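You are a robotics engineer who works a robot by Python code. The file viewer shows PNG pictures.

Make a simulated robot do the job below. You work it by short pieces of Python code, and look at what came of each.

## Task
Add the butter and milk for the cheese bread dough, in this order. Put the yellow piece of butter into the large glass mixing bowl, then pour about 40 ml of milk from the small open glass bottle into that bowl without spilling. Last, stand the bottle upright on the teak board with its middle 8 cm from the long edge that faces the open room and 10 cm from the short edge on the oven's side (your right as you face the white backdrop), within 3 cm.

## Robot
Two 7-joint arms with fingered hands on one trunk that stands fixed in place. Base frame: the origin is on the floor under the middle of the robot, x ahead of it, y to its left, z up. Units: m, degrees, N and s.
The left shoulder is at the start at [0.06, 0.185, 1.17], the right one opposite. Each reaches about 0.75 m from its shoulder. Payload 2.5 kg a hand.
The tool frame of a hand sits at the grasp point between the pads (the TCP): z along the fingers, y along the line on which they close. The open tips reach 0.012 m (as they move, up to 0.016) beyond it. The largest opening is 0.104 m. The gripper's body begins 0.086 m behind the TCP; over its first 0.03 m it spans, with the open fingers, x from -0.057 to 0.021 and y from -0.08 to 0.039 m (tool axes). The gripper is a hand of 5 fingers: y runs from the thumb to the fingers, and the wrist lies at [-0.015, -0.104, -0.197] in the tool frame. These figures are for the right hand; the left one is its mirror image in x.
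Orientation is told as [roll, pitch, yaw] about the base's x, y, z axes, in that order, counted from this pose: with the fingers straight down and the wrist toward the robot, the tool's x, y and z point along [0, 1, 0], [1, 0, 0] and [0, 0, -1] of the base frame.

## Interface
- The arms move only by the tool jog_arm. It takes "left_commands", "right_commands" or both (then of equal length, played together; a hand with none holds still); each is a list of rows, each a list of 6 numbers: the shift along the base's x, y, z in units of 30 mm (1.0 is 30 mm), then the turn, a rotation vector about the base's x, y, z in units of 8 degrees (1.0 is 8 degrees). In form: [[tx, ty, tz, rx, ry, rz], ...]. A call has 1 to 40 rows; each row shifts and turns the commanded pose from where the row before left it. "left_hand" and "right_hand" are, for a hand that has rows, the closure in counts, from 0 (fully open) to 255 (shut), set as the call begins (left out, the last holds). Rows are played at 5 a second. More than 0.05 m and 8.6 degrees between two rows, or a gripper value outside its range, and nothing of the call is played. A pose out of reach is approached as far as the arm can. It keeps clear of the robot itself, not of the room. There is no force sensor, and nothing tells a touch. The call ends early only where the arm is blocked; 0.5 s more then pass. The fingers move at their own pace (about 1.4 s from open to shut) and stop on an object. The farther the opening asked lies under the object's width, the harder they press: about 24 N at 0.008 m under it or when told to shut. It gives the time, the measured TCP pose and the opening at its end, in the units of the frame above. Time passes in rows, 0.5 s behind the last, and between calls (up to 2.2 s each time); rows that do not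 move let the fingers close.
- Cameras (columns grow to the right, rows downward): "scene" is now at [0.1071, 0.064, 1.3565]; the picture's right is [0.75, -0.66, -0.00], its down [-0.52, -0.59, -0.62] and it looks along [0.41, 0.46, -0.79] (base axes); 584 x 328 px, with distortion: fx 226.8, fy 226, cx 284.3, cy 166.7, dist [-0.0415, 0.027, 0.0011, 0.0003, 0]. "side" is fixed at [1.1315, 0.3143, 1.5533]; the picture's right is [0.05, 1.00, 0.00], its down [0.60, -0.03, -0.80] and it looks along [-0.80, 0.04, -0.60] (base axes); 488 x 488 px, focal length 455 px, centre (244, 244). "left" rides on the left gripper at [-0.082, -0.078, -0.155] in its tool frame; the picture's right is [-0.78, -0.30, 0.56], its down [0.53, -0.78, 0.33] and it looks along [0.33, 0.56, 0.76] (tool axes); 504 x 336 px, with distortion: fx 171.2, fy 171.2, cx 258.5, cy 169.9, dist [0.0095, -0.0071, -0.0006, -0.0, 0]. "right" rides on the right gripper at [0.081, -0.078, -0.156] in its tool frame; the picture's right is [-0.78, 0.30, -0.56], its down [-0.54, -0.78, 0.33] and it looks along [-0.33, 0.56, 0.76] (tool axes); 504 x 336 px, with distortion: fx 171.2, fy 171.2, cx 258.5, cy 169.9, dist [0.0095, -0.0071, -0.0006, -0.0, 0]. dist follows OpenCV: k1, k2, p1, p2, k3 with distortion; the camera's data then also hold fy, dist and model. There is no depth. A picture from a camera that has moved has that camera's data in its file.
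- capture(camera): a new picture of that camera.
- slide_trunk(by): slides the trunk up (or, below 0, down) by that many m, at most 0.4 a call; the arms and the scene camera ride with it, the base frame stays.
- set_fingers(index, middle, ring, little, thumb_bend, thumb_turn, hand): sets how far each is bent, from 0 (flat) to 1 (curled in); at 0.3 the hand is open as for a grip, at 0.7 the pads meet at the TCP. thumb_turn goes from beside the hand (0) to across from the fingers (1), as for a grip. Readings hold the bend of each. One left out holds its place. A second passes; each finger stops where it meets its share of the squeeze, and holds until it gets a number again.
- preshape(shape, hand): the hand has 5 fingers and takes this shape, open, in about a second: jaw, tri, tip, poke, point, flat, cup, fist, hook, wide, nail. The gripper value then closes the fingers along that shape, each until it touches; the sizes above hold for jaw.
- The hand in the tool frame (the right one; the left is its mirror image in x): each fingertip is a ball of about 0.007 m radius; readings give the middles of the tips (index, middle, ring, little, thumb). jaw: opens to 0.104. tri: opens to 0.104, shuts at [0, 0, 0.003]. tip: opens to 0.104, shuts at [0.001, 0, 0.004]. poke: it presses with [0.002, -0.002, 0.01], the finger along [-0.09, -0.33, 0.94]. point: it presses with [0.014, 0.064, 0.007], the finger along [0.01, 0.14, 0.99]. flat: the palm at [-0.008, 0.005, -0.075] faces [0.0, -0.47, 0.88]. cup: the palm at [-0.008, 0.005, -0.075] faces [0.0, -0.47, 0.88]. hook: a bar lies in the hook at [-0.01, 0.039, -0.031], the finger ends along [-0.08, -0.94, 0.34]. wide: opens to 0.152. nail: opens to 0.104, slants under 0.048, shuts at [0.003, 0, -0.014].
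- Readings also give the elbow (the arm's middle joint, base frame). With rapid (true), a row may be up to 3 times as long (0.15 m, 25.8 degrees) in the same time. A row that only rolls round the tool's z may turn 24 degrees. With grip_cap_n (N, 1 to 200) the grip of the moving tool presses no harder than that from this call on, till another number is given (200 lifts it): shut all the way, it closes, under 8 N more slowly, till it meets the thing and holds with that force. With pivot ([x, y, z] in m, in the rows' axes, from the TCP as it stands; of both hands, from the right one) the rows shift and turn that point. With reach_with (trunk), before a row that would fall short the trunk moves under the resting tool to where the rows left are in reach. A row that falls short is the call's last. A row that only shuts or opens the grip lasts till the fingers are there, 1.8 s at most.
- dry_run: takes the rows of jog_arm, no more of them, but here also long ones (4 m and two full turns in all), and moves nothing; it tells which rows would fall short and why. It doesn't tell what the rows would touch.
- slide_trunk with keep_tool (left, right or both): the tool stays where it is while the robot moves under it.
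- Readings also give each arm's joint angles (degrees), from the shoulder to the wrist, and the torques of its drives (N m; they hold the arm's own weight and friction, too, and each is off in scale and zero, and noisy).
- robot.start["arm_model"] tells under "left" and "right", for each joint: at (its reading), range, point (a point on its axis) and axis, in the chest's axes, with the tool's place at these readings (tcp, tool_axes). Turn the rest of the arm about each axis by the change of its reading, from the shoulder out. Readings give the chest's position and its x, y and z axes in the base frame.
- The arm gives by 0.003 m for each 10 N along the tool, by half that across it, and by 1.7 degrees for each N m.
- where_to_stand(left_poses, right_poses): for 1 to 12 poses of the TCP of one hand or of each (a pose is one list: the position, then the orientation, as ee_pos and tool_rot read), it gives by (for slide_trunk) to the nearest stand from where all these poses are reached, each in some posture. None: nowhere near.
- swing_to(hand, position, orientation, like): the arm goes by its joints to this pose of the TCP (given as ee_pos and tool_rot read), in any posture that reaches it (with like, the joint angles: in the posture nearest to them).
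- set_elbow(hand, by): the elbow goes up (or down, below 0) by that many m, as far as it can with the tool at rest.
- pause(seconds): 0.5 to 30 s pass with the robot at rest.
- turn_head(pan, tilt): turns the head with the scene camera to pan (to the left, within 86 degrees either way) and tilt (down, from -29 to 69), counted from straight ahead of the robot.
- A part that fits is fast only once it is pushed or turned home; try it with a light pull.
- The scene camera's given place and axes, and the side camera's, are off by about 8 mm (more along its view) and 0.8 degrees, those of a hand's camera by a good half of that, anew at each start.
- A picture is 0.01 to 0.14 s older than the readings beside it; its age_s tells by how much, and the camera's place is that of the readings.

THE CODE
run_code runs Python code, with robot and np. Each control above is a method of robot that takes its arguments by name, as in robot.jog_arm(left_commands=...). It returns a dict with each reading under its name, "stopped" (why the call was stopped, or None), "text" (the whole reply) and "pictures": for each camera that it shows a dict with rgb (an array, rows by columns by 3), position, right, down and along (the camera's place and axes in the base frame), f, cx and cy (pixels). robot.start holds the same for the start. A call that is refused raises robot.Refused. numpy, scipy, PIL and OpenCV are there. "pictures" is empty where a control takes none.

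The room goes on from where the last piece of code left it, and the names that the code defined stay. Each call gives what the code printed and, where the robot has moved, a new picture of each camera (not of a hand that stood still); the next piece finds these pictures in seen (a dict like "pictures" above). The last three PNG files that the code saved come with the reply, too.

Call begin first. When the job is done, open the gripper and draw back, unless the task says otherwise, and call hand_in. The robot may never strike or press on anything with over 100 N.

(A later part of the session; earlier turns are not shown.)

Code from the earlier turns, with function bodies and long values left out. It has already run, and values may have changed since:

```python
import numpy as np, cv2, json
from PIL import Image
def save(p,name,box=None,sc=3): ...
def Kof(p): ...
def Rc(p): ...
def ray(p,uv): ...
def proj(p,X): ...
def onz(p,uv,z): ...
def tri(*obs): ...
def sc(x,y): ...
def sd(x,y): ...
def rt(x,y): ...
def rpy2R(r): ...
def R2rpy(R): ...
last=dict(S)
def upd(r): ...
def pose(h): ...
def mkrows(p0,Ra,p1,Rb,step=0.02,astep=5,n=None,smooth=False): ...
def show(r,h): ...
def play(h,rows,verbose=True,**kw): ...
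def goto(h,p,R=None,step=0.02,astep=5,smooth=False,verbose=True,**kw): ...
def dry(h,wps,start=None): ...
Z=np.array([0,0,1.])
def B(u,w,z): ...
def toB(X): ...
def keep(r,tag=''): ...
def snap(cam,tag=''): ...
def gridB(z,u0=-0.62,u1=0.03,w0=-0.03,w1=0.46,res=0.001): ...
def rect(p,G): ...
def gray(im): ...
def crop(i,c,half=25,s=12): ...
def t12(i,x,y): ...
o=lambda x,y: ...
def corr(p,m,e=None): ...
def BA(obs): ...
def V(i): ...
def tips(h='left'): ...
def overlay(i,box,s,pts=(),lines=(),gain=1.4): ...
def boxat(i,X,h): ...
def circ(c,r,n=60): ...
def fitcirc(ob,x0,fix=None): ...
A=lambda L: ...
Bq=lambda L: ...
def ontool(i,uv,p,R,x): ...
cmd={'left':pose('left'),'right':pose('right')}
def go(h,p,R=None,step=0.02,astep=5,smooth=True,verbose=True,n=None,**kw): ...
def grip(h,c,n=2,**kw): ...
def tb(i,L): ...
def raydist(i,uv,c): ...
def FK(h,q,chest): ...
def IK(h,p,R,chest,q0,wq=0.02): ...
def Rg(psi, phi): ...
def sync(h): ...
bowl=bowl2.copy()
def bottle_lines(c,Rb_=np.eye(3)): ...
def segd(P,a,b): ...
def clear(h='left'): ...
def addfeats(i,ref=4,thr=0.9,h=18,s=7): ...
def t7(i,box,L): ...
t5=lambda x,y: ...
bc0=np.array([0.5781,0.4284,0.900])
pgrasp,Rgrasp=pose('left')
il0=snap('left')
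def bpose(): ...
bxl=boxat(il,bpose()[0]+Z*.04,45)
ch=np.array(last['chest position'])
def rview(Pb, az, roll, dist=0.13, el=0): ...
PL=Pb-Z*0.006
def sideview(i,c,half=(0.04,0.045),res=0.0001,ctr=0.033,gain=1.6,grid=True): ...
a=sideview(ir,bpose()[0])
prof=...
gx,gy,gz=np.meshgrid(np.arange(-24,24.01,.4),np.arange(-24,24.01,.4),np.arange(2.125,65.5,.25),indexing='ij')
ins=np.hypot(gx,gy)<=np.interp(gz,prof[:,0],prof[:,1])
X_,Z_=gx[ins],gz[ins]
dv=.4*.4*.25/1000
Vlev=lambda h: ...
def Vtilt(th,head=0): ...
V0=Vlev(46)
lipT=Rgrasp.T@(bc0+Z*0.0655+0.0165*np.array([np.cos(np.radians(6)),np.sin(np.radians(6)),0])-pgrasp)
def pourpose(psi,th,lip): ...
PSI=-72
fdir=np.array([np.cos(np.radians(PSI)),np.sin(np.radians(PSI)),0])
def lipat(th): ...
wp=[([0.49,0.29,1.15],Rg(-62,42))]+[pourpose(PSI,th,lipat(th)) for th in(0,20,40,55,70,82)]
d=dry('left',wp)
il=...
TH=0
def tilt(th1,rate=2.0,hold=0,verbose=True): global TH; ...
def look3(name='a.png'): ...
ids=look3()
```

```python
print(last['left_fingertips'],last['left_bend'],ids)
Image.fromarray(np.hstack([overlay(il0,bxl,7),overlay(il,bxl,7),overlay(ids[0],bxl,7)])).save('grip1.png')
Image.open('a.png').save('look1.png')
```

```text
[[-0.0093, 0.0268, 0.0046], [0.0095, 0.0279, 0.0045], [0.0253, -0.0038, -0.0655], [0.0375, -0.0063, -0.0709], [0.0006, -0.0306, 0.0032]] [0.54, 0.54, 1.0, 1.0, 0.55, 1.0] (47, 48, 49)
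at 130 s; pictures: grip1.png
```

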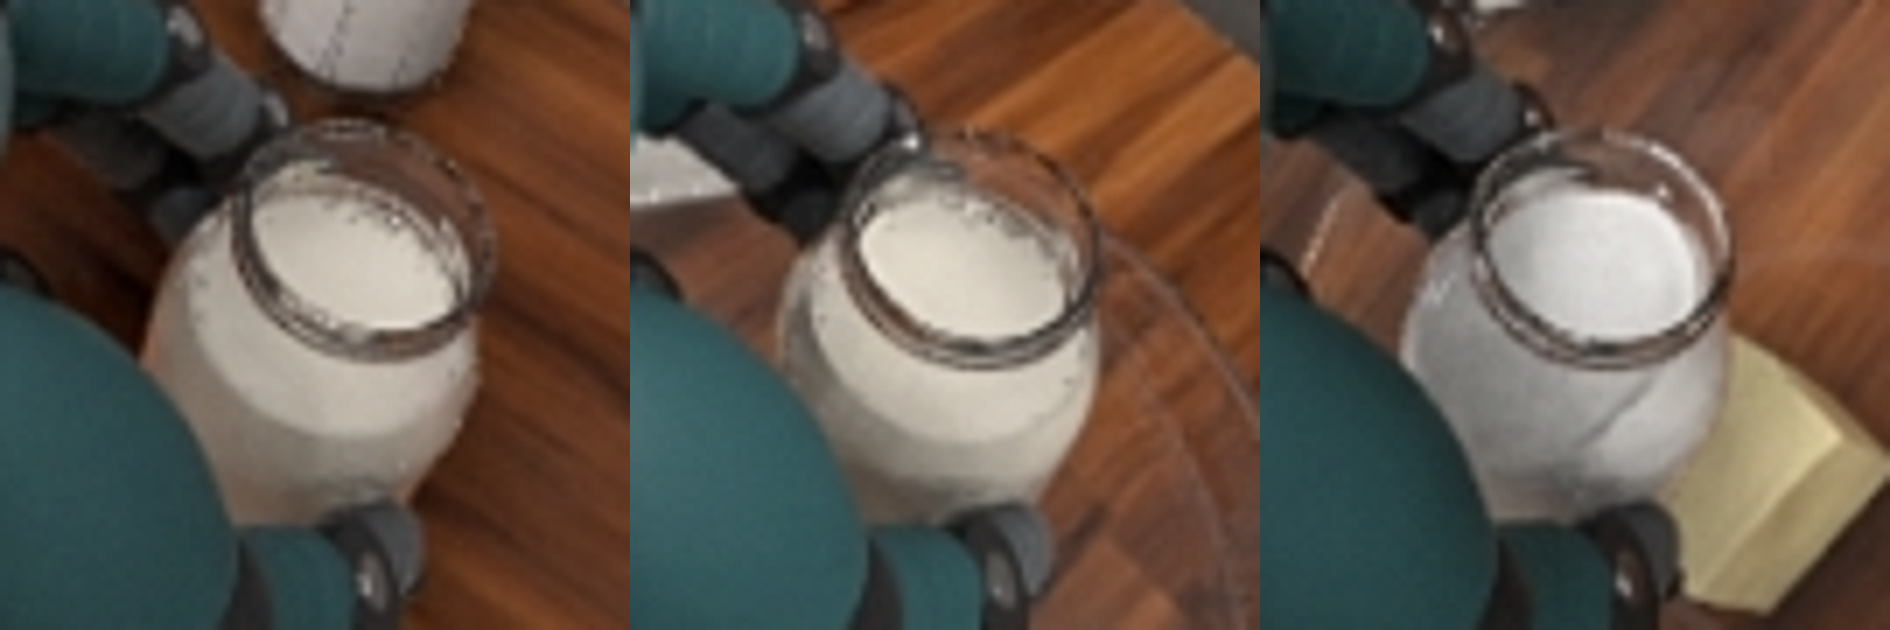

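```python
r=tilt(57,1.2)
i1=look3('p1.png')
r=tilt(66,1.0,hold=5)
i2=look3('p2.png')
print(last['left_grip_width'])
```

```text
t 134.1 stopped None pos [0.3051, 0.4947, 1.0071] rot [9.0, -0.2, 17.9] w 0.0405 
  q [-39.1, 48.7, 52.5, 118.2, 49.3, -72.7, 8.5] elbow [-0.0346, 0.3972, 1.1329] chest [0.0038, 0.0035, 1.2703]
TH 57 measured pitch-42 57.0 err [0.002  0.0024 0.004 ] lip [0.3183 0.4555 1.0144]
t 138.4 stopped None pos [0.3053, 0.4945, 1.0046] rot [18.3, -0.2, 18.0] w 0.0405 
  q [-39.8, 50.5, 47.4, 122.9, 37.9, -74.4, 13.3] elbow [-0.0323, 0.4032, 1.1393] chest [0.0038, 0.0035, 1.2703]
TH 66 measured pitch-42 66.30000000000001 err [0.0024 0.0016 0.0021] lip [0.3188 0.4547 1.0051]
0.0405
at 138 s; pictures: scene, left, side
```

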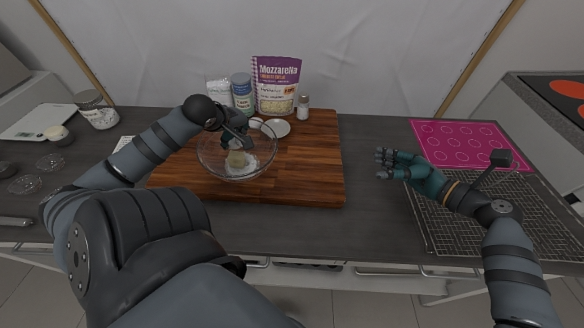

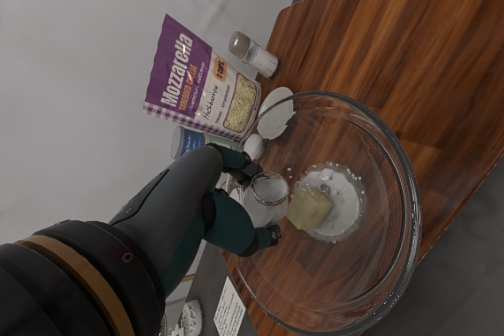

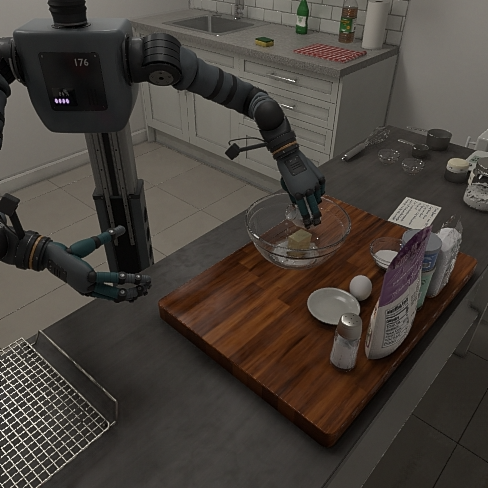

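View /workdir/runs/start0/p1.png

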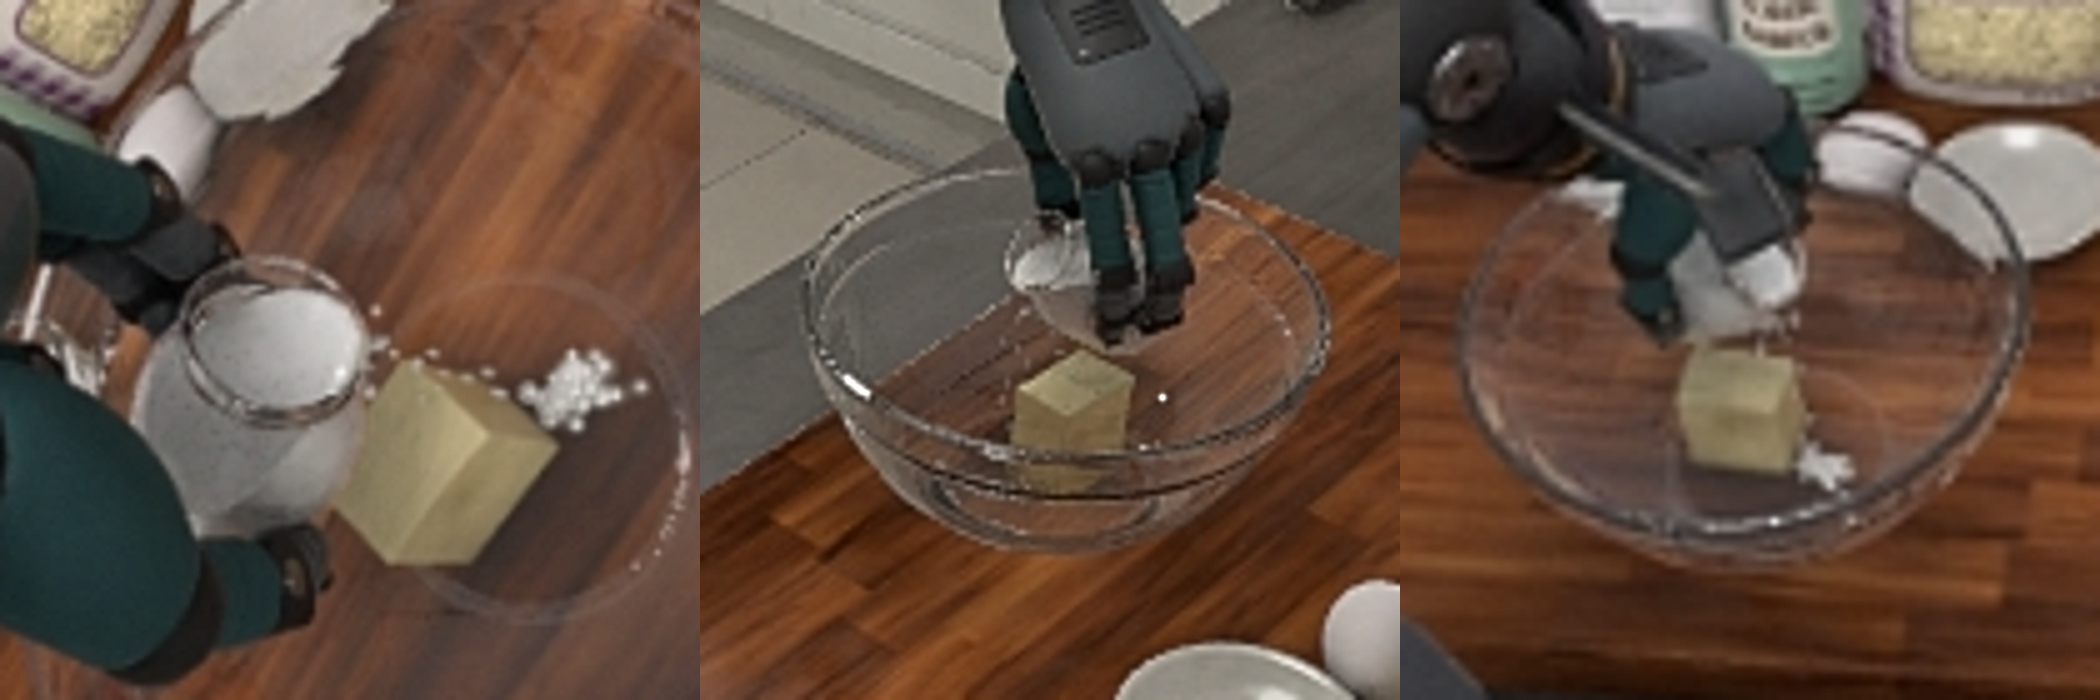

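View /workdir/runs/start0/p2.png

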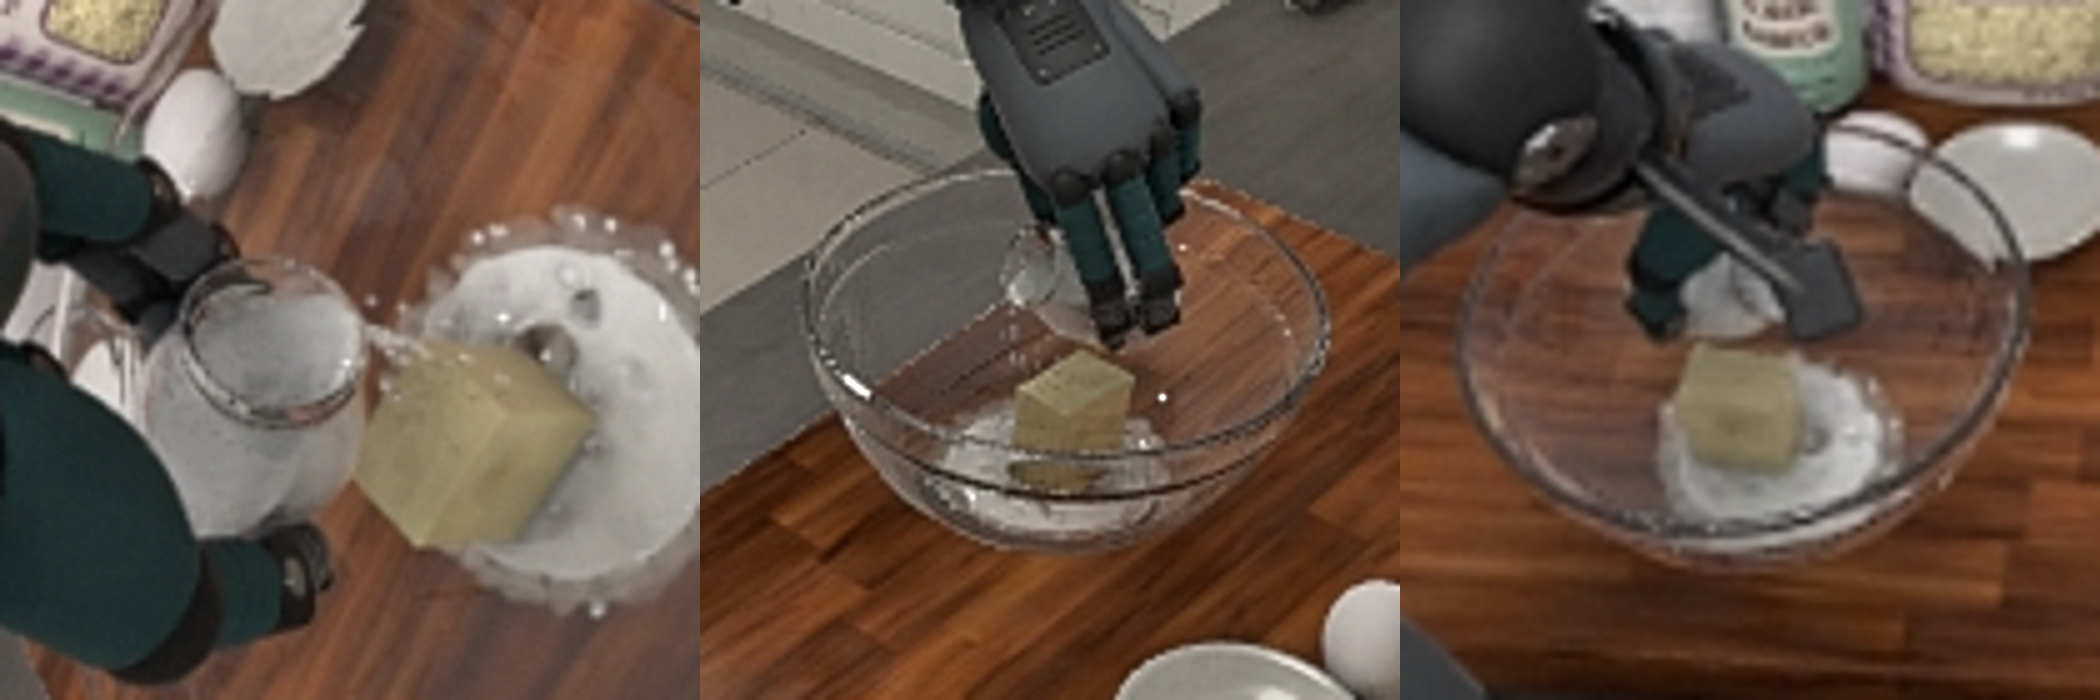

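```python
i3=look3('p3.png'); print(last['time_s'])
r=tilt(35,3.5,hold=4)
r=tilt(0,3.5,hold=5)
i4=look3('p4.png')
r=go('left',*wp[0],step=0.018,astep=4)
r=go('left',PL,Rg(-55,42),step=0.015,astep=4)
upd(robot.pause(seconds=1.0))
ir2=snap('right'); il2=snap('left')
a2=sideview(ir2,bpose()[0]); Image.fromarray(np.hstack([a,a2])).save('a.png')
Image.fromarray(np.vstack([np.array(Image.open('p3.png')),np.array(Image.open('p4.png'))])).save('b.png')
```

```text
138.4
t 143.4 stopped None pos [0.3068, 0.4876, 1.0284] rot [-12.9, 0.0, 17.8] w 0.0407 
  q [-35.1, 48.5, 60.8, 105.1, 74.3, -76.1, 0.0] elbow [-0.0298, 0.4, 1.1297] chest [0.0038, 0.0037, 1.2706]
TH 35 measured pitch-42 35.099999999999994 err [0.0019 0.0008 0.0032] lip [0.3182 0.4538 1.0506]
t 147.1 stopped None pos [0.3125, 0.4704, 1.0736] rot [-47.7, -0.4, 17.7] w 0.0407 
  q [-24.6, 48.9, 63.2, 83.9, 100.4, -86.7, -1.8] elbow [0.0017, 0.4009, 1.1165] chest [0.0038, 0.0039, 1.2706]
TH 0 measured pitch-42 0.30000000000001137 err [0.0017 0.0019 0.0023] lip [0.3178 0.4546 1.1122]
t 152.7 stopped None pos [0.4901, 0.2909, 1.1522] rot [-47.9, 0.0, 28.1] w 0.0407 
  q [3.7, 75.2, 8.4, 112.9, 75.5, -49.1, 67.0] elbow [0.0848, 0.4484, 1.2044] chest [0.0049, 0.004, 1.2694]
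  err [0.0001 0.0009 0.0022] [0.0883 0.047  0.1   ]
t 156.8 stopped None pos [0.5218, 0.1423, 1.1642] rot [-48.0, 0.2, 34.6] w 0.0406 
  q [44.3, 45.9, -28.1, 123.8, 36.9, -80.8, 97.7] elbow [0.2111, 0.3722, 1.1405] chest [0.005, 0.0017, 1.2692]
  err [0.0018 0.0023 0.0002] [-0.1141  0.1642 -0.4   ]
cam height over base 0.03917634048125729 dist 0.130093066773764
at 158 s; pictures: scene, left, side, a.png
```

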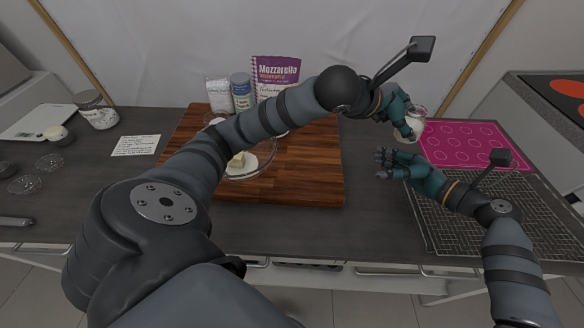

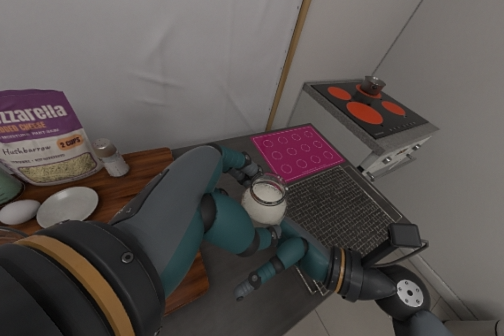

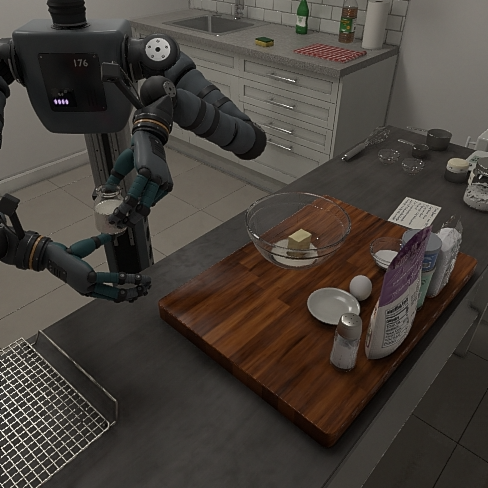

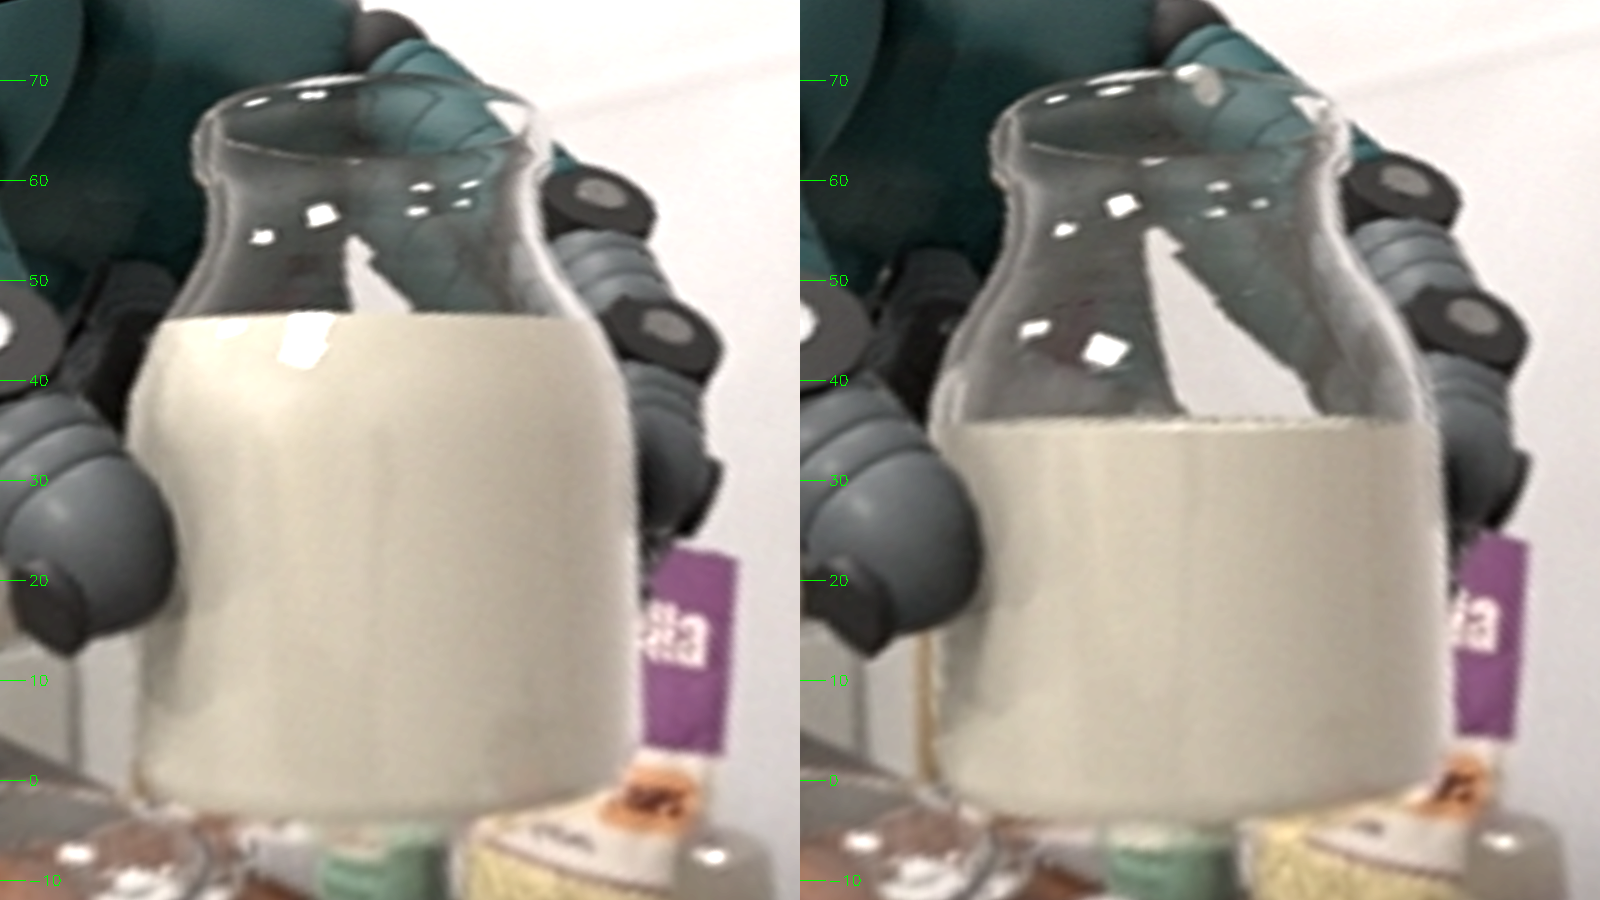

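```python
got=V0-Vlev(35.4); print('poured',got)
from scipy.optimize import brentq
hd=brentq(lambda h:V0-Vtilt(63.5,h)-got,0,8); print('head',hd,[(th+2.8,round(V0-Vtilt(th,hd),1)) for th in(74,75,76,77,78,79)])
r=go('left',*wp[0],step=0.018,astep=4)
r=go('left',*wp[1],step=0.018,astep=4)
r=tilt(52,3.0); clear()
il=snap('left');isd=snap('side')
Image.fromarray(np.hstack([overlay(il,boxat(il,pose('left')[0],120),3.5,[circ(bowl[:3],bowl[3],40)]),overlay(isd,boxat(isd,bowl[:3],84),5,[circ(bowl[:3],bowl[3],40)],bottle_lines(*bpose()))])).save('a.png')
Image.fromarray(np.hstack([overlay(ids[0],bxl,7),overlay(il,bxl,7)])).save('c.png')
```

```text
poured 15.592720000000014
head 3.1425026589116114 [(76.8, np.float64(33.8)), (77.8, np.float64(35.5)), (78.8, np.float64(37.2)), (79.8, np.float64(38.8)), (80.8, np.float64(40.5)), (81.8, np.float64(42.1))]
t 161.6 stopped None pos [0.491, 0.2901, 1.1509] rot [-47.7, 0.1, 28.1] w 0.0406 
  q [2.6, 78.8, 6.6, 113.0, 76.4, -45.3, 68.9] elbow [0.0829, 0.4522, 1.2184] chest [0.0039, 0.0028, 1.27]
  err [0.001  0.0001 0.0009] [0.2177 0.2293 0.0997]
t 167.1 stopped None pos [0.3132, 0.4693, 1.0747] rot [-47.7, -0.2, 18.2] w 0.0406 
  q [-27.5, 49.8, 63.2, 84.4, 102.5, -84.4, -1.5] elbow [-0.0052, 0.4049, 1.123] chest [0.0032, 0.0029, 1.2703]
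  err [0.0024 0.0008 0.0034] [ 0.3473 -0.0969  0.2005]
t 172.1 stopped None pos [0.3042, 0.4928, 1.0076] rot [3.8, -0.1, 17.9] w 0.0403 
  q [-41.6, 49.7, 55.4, 115.3, 56.7, -70.4, 7.5] elbow [-0.0401, 0.4028, 1.1376] chest [0.0031, 0.0026, 1.2703]
TH 52 measured pitch-42 51.80000000000001 err [0.0008 0.0013 0.0019] lip [0.3172 0.4544 1.0186]
axis-to-rim: upper 0.281 fore 0.203 hand 0.135 elbow [-0.0382  0.4022  1.1421] wrist [0.2019 0.46   1.2088]
at 172 s; pictures: scene, left, side, a.png, c.png
```

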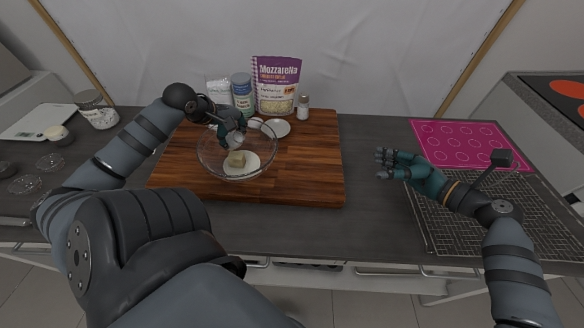

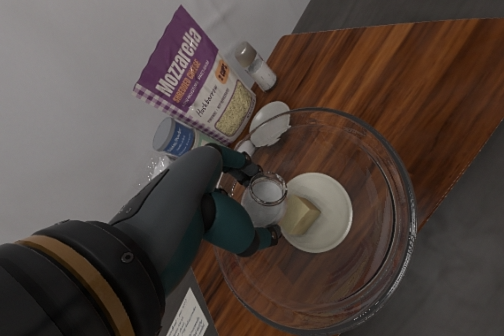

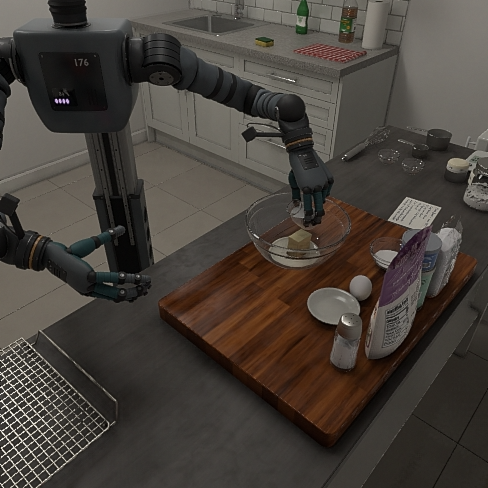

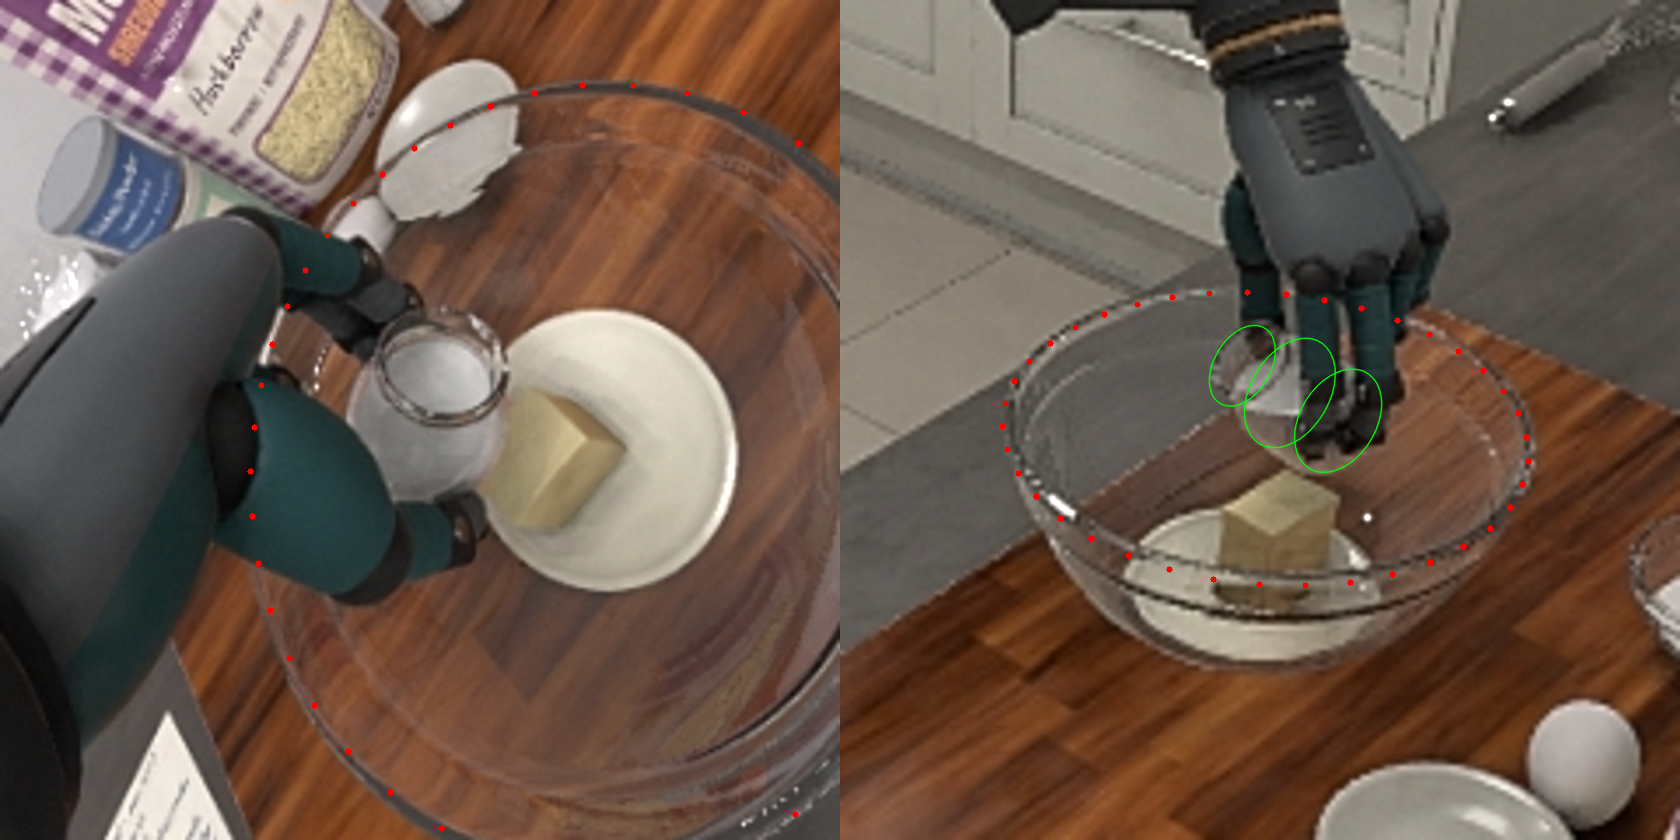

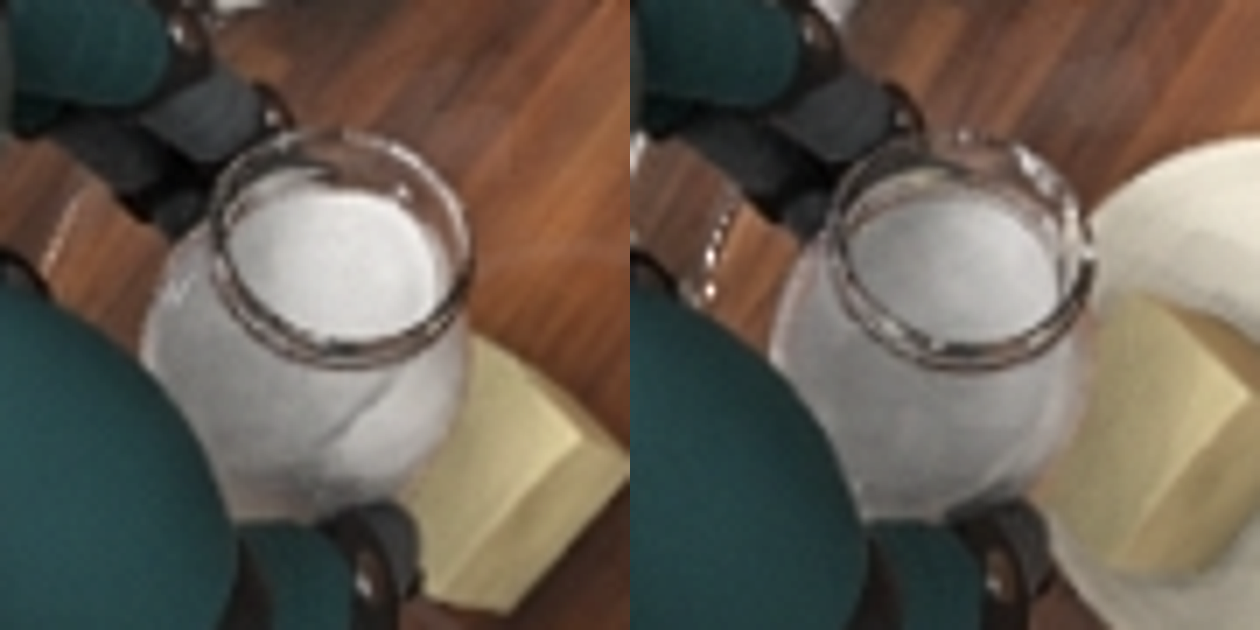

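View /workdir/runs/start0/b.png

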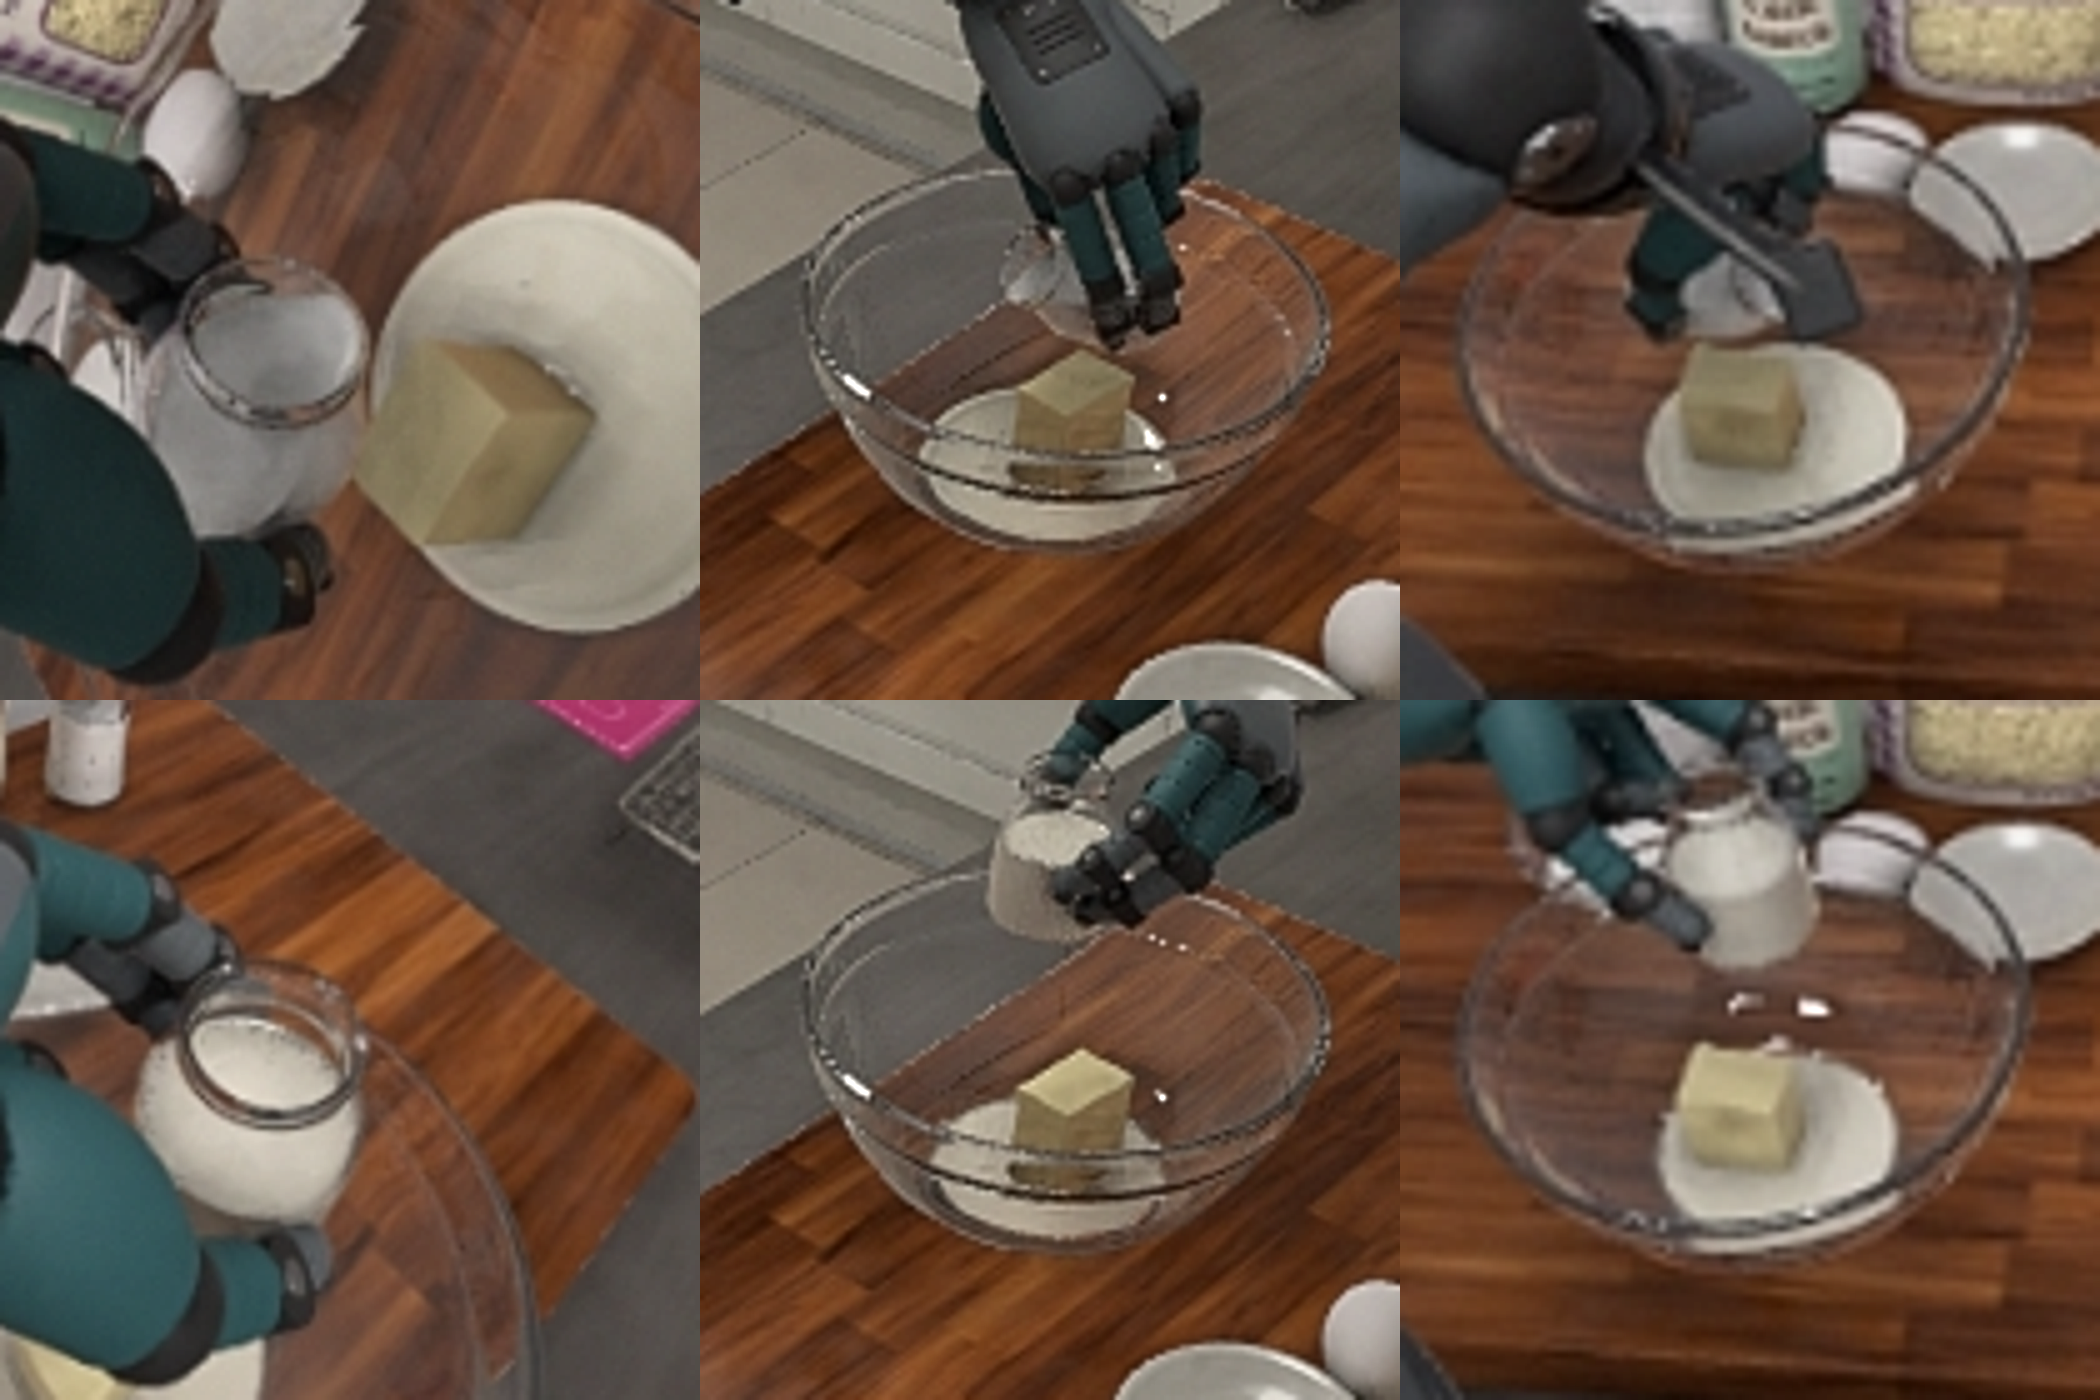

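```python
r=tilt(64,2.0)
r=tilt(80,0.9,hold=5)
i5=look3('p5.png')
upd(robot.pause(seconds=2.2))
i6=look3('p6.png'); clear()
r=tilt(40,3.5,hold=4)
r=tilt(0,3.5,hold=5)
r=go('left',*wp[0],step=0.018,astep=4)
r=go('left',PL,Rg(-55,42),step=0.015,astep=4)
upd(robot.pause(seconds=1.0))
ir3=snap('right'); il3=snap('left')
a3=sideview(ir3,bpose()[0]); Image.fromarray(np.hstack([a,a3])).save('a.png')
Image.fromarray(np.vstack([np.array(Image.open('p5.png')),np.array(Image.open('p6.png'))])[:,:1400]).save('b.png')
```

```text
t 176.0 stopped None pos [0.3047, 0.4931, 1.0053] rot [16.2, 0.1, 17.9] w 0.0403 
  q [-42.8, 51.9, 49.3, 122.1, 41.2, -72.5, 14.6] elbow [-0.0362, 0.4072, 1.1451] chest [0.0031, 0.0025, 1.2703]
TH 64 measured pitch-42 64.2 err [0.0018 0.0003 0.0027] lip [0.3181 0.4533 1.0073]
t 181.8 stopped None pos [0.3032, 0.4919, 1.0085] rot [32.1, 0.1, 17.5] w 0.0403 
  q [-43.8, 57.8, 39.0, 128.3, 22.3, -78.9, 23.6] elbow [-0.0173, 0.4228, 1.165] chest [0.0033, 0.0024, 1.2707]
TH 80 measured pitch-42 80.1 err [-0.0001  0.0001  0.0024] lip [0.316 0.453 0.999]
axis-to-rim: upper 0.276 fore 0.190 hand 0.136 elbow [-0.0199  0.4205  1.1644] wrist [0.2301 0.3713 1.1869]
t 188.9 stopped None pos [0.3049, 0.4896, 1.0184] rot [-7.7, -0.1, 17.9] w 0.0403 
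  q [-40.4, 49.6, 59.7, 108.3, 70.5, -71.4, 2.6] elbow [-0.0378, 0.402, 1.1403] chest [0.0031, 0.0026, 1.2703]
TH 40 measured pitch-42 40.30000000000001 err [0.0006 0.0011 0.0025] lip [0.3169 0.454  1.0373]
t 193.0 stopped None pos [0.3128, 0.4697, 1.0747] rot [-47.5, -0.3, 17.9] w 0.0403 
  q [-28.1, 50.1, 63.0, 84.3, 103.0, -84.1, -1.9] elbow [-0.0057, 0.4009, 1.124] chest [0.0032, 0.0028, 1.2703]
TH 0 measured pitch-42 0.4999999999999929 err [0.002  0.0012 0.0034] lip [0.3183 0.4538 1.1132]
t 198.0 stopped None pos [0.4934, 0.292, 1.1533] rot [-47.9, 0.0, 28.0] w 0.0403 
  q [-5.5, 89.3, 7.0, 112.3, 81.2, -34.3, 71.5] elbow [0.0832, 0.4542, 1.27] chest [0.0043, 0.0026, 1.2692]
  err [0.0034 0.002  0.0033] [ 0.0883  0.0469 -0.    ]
t 201.5 stopped None pos [0.522, 0.1393, 1.1673] rot [-48.0, -0.2, 35.1] w 0.0402 
  q [-46.6, 125.6, 42.4, 124.1, 39.9, -43.5, 148.6] elbow [0.191, 0.3968, 1.3755] chest [0.0062, 0.0017, 1.2711]
  err [ 0.002  -0.0007  0.0033] [ 0.1149 -0.1637  0.1   ]
cam height over base 0.03727472817155886 dist 0.12740766129813708
at 203 s; pictures: scene, left, side, a.png, b.png
```

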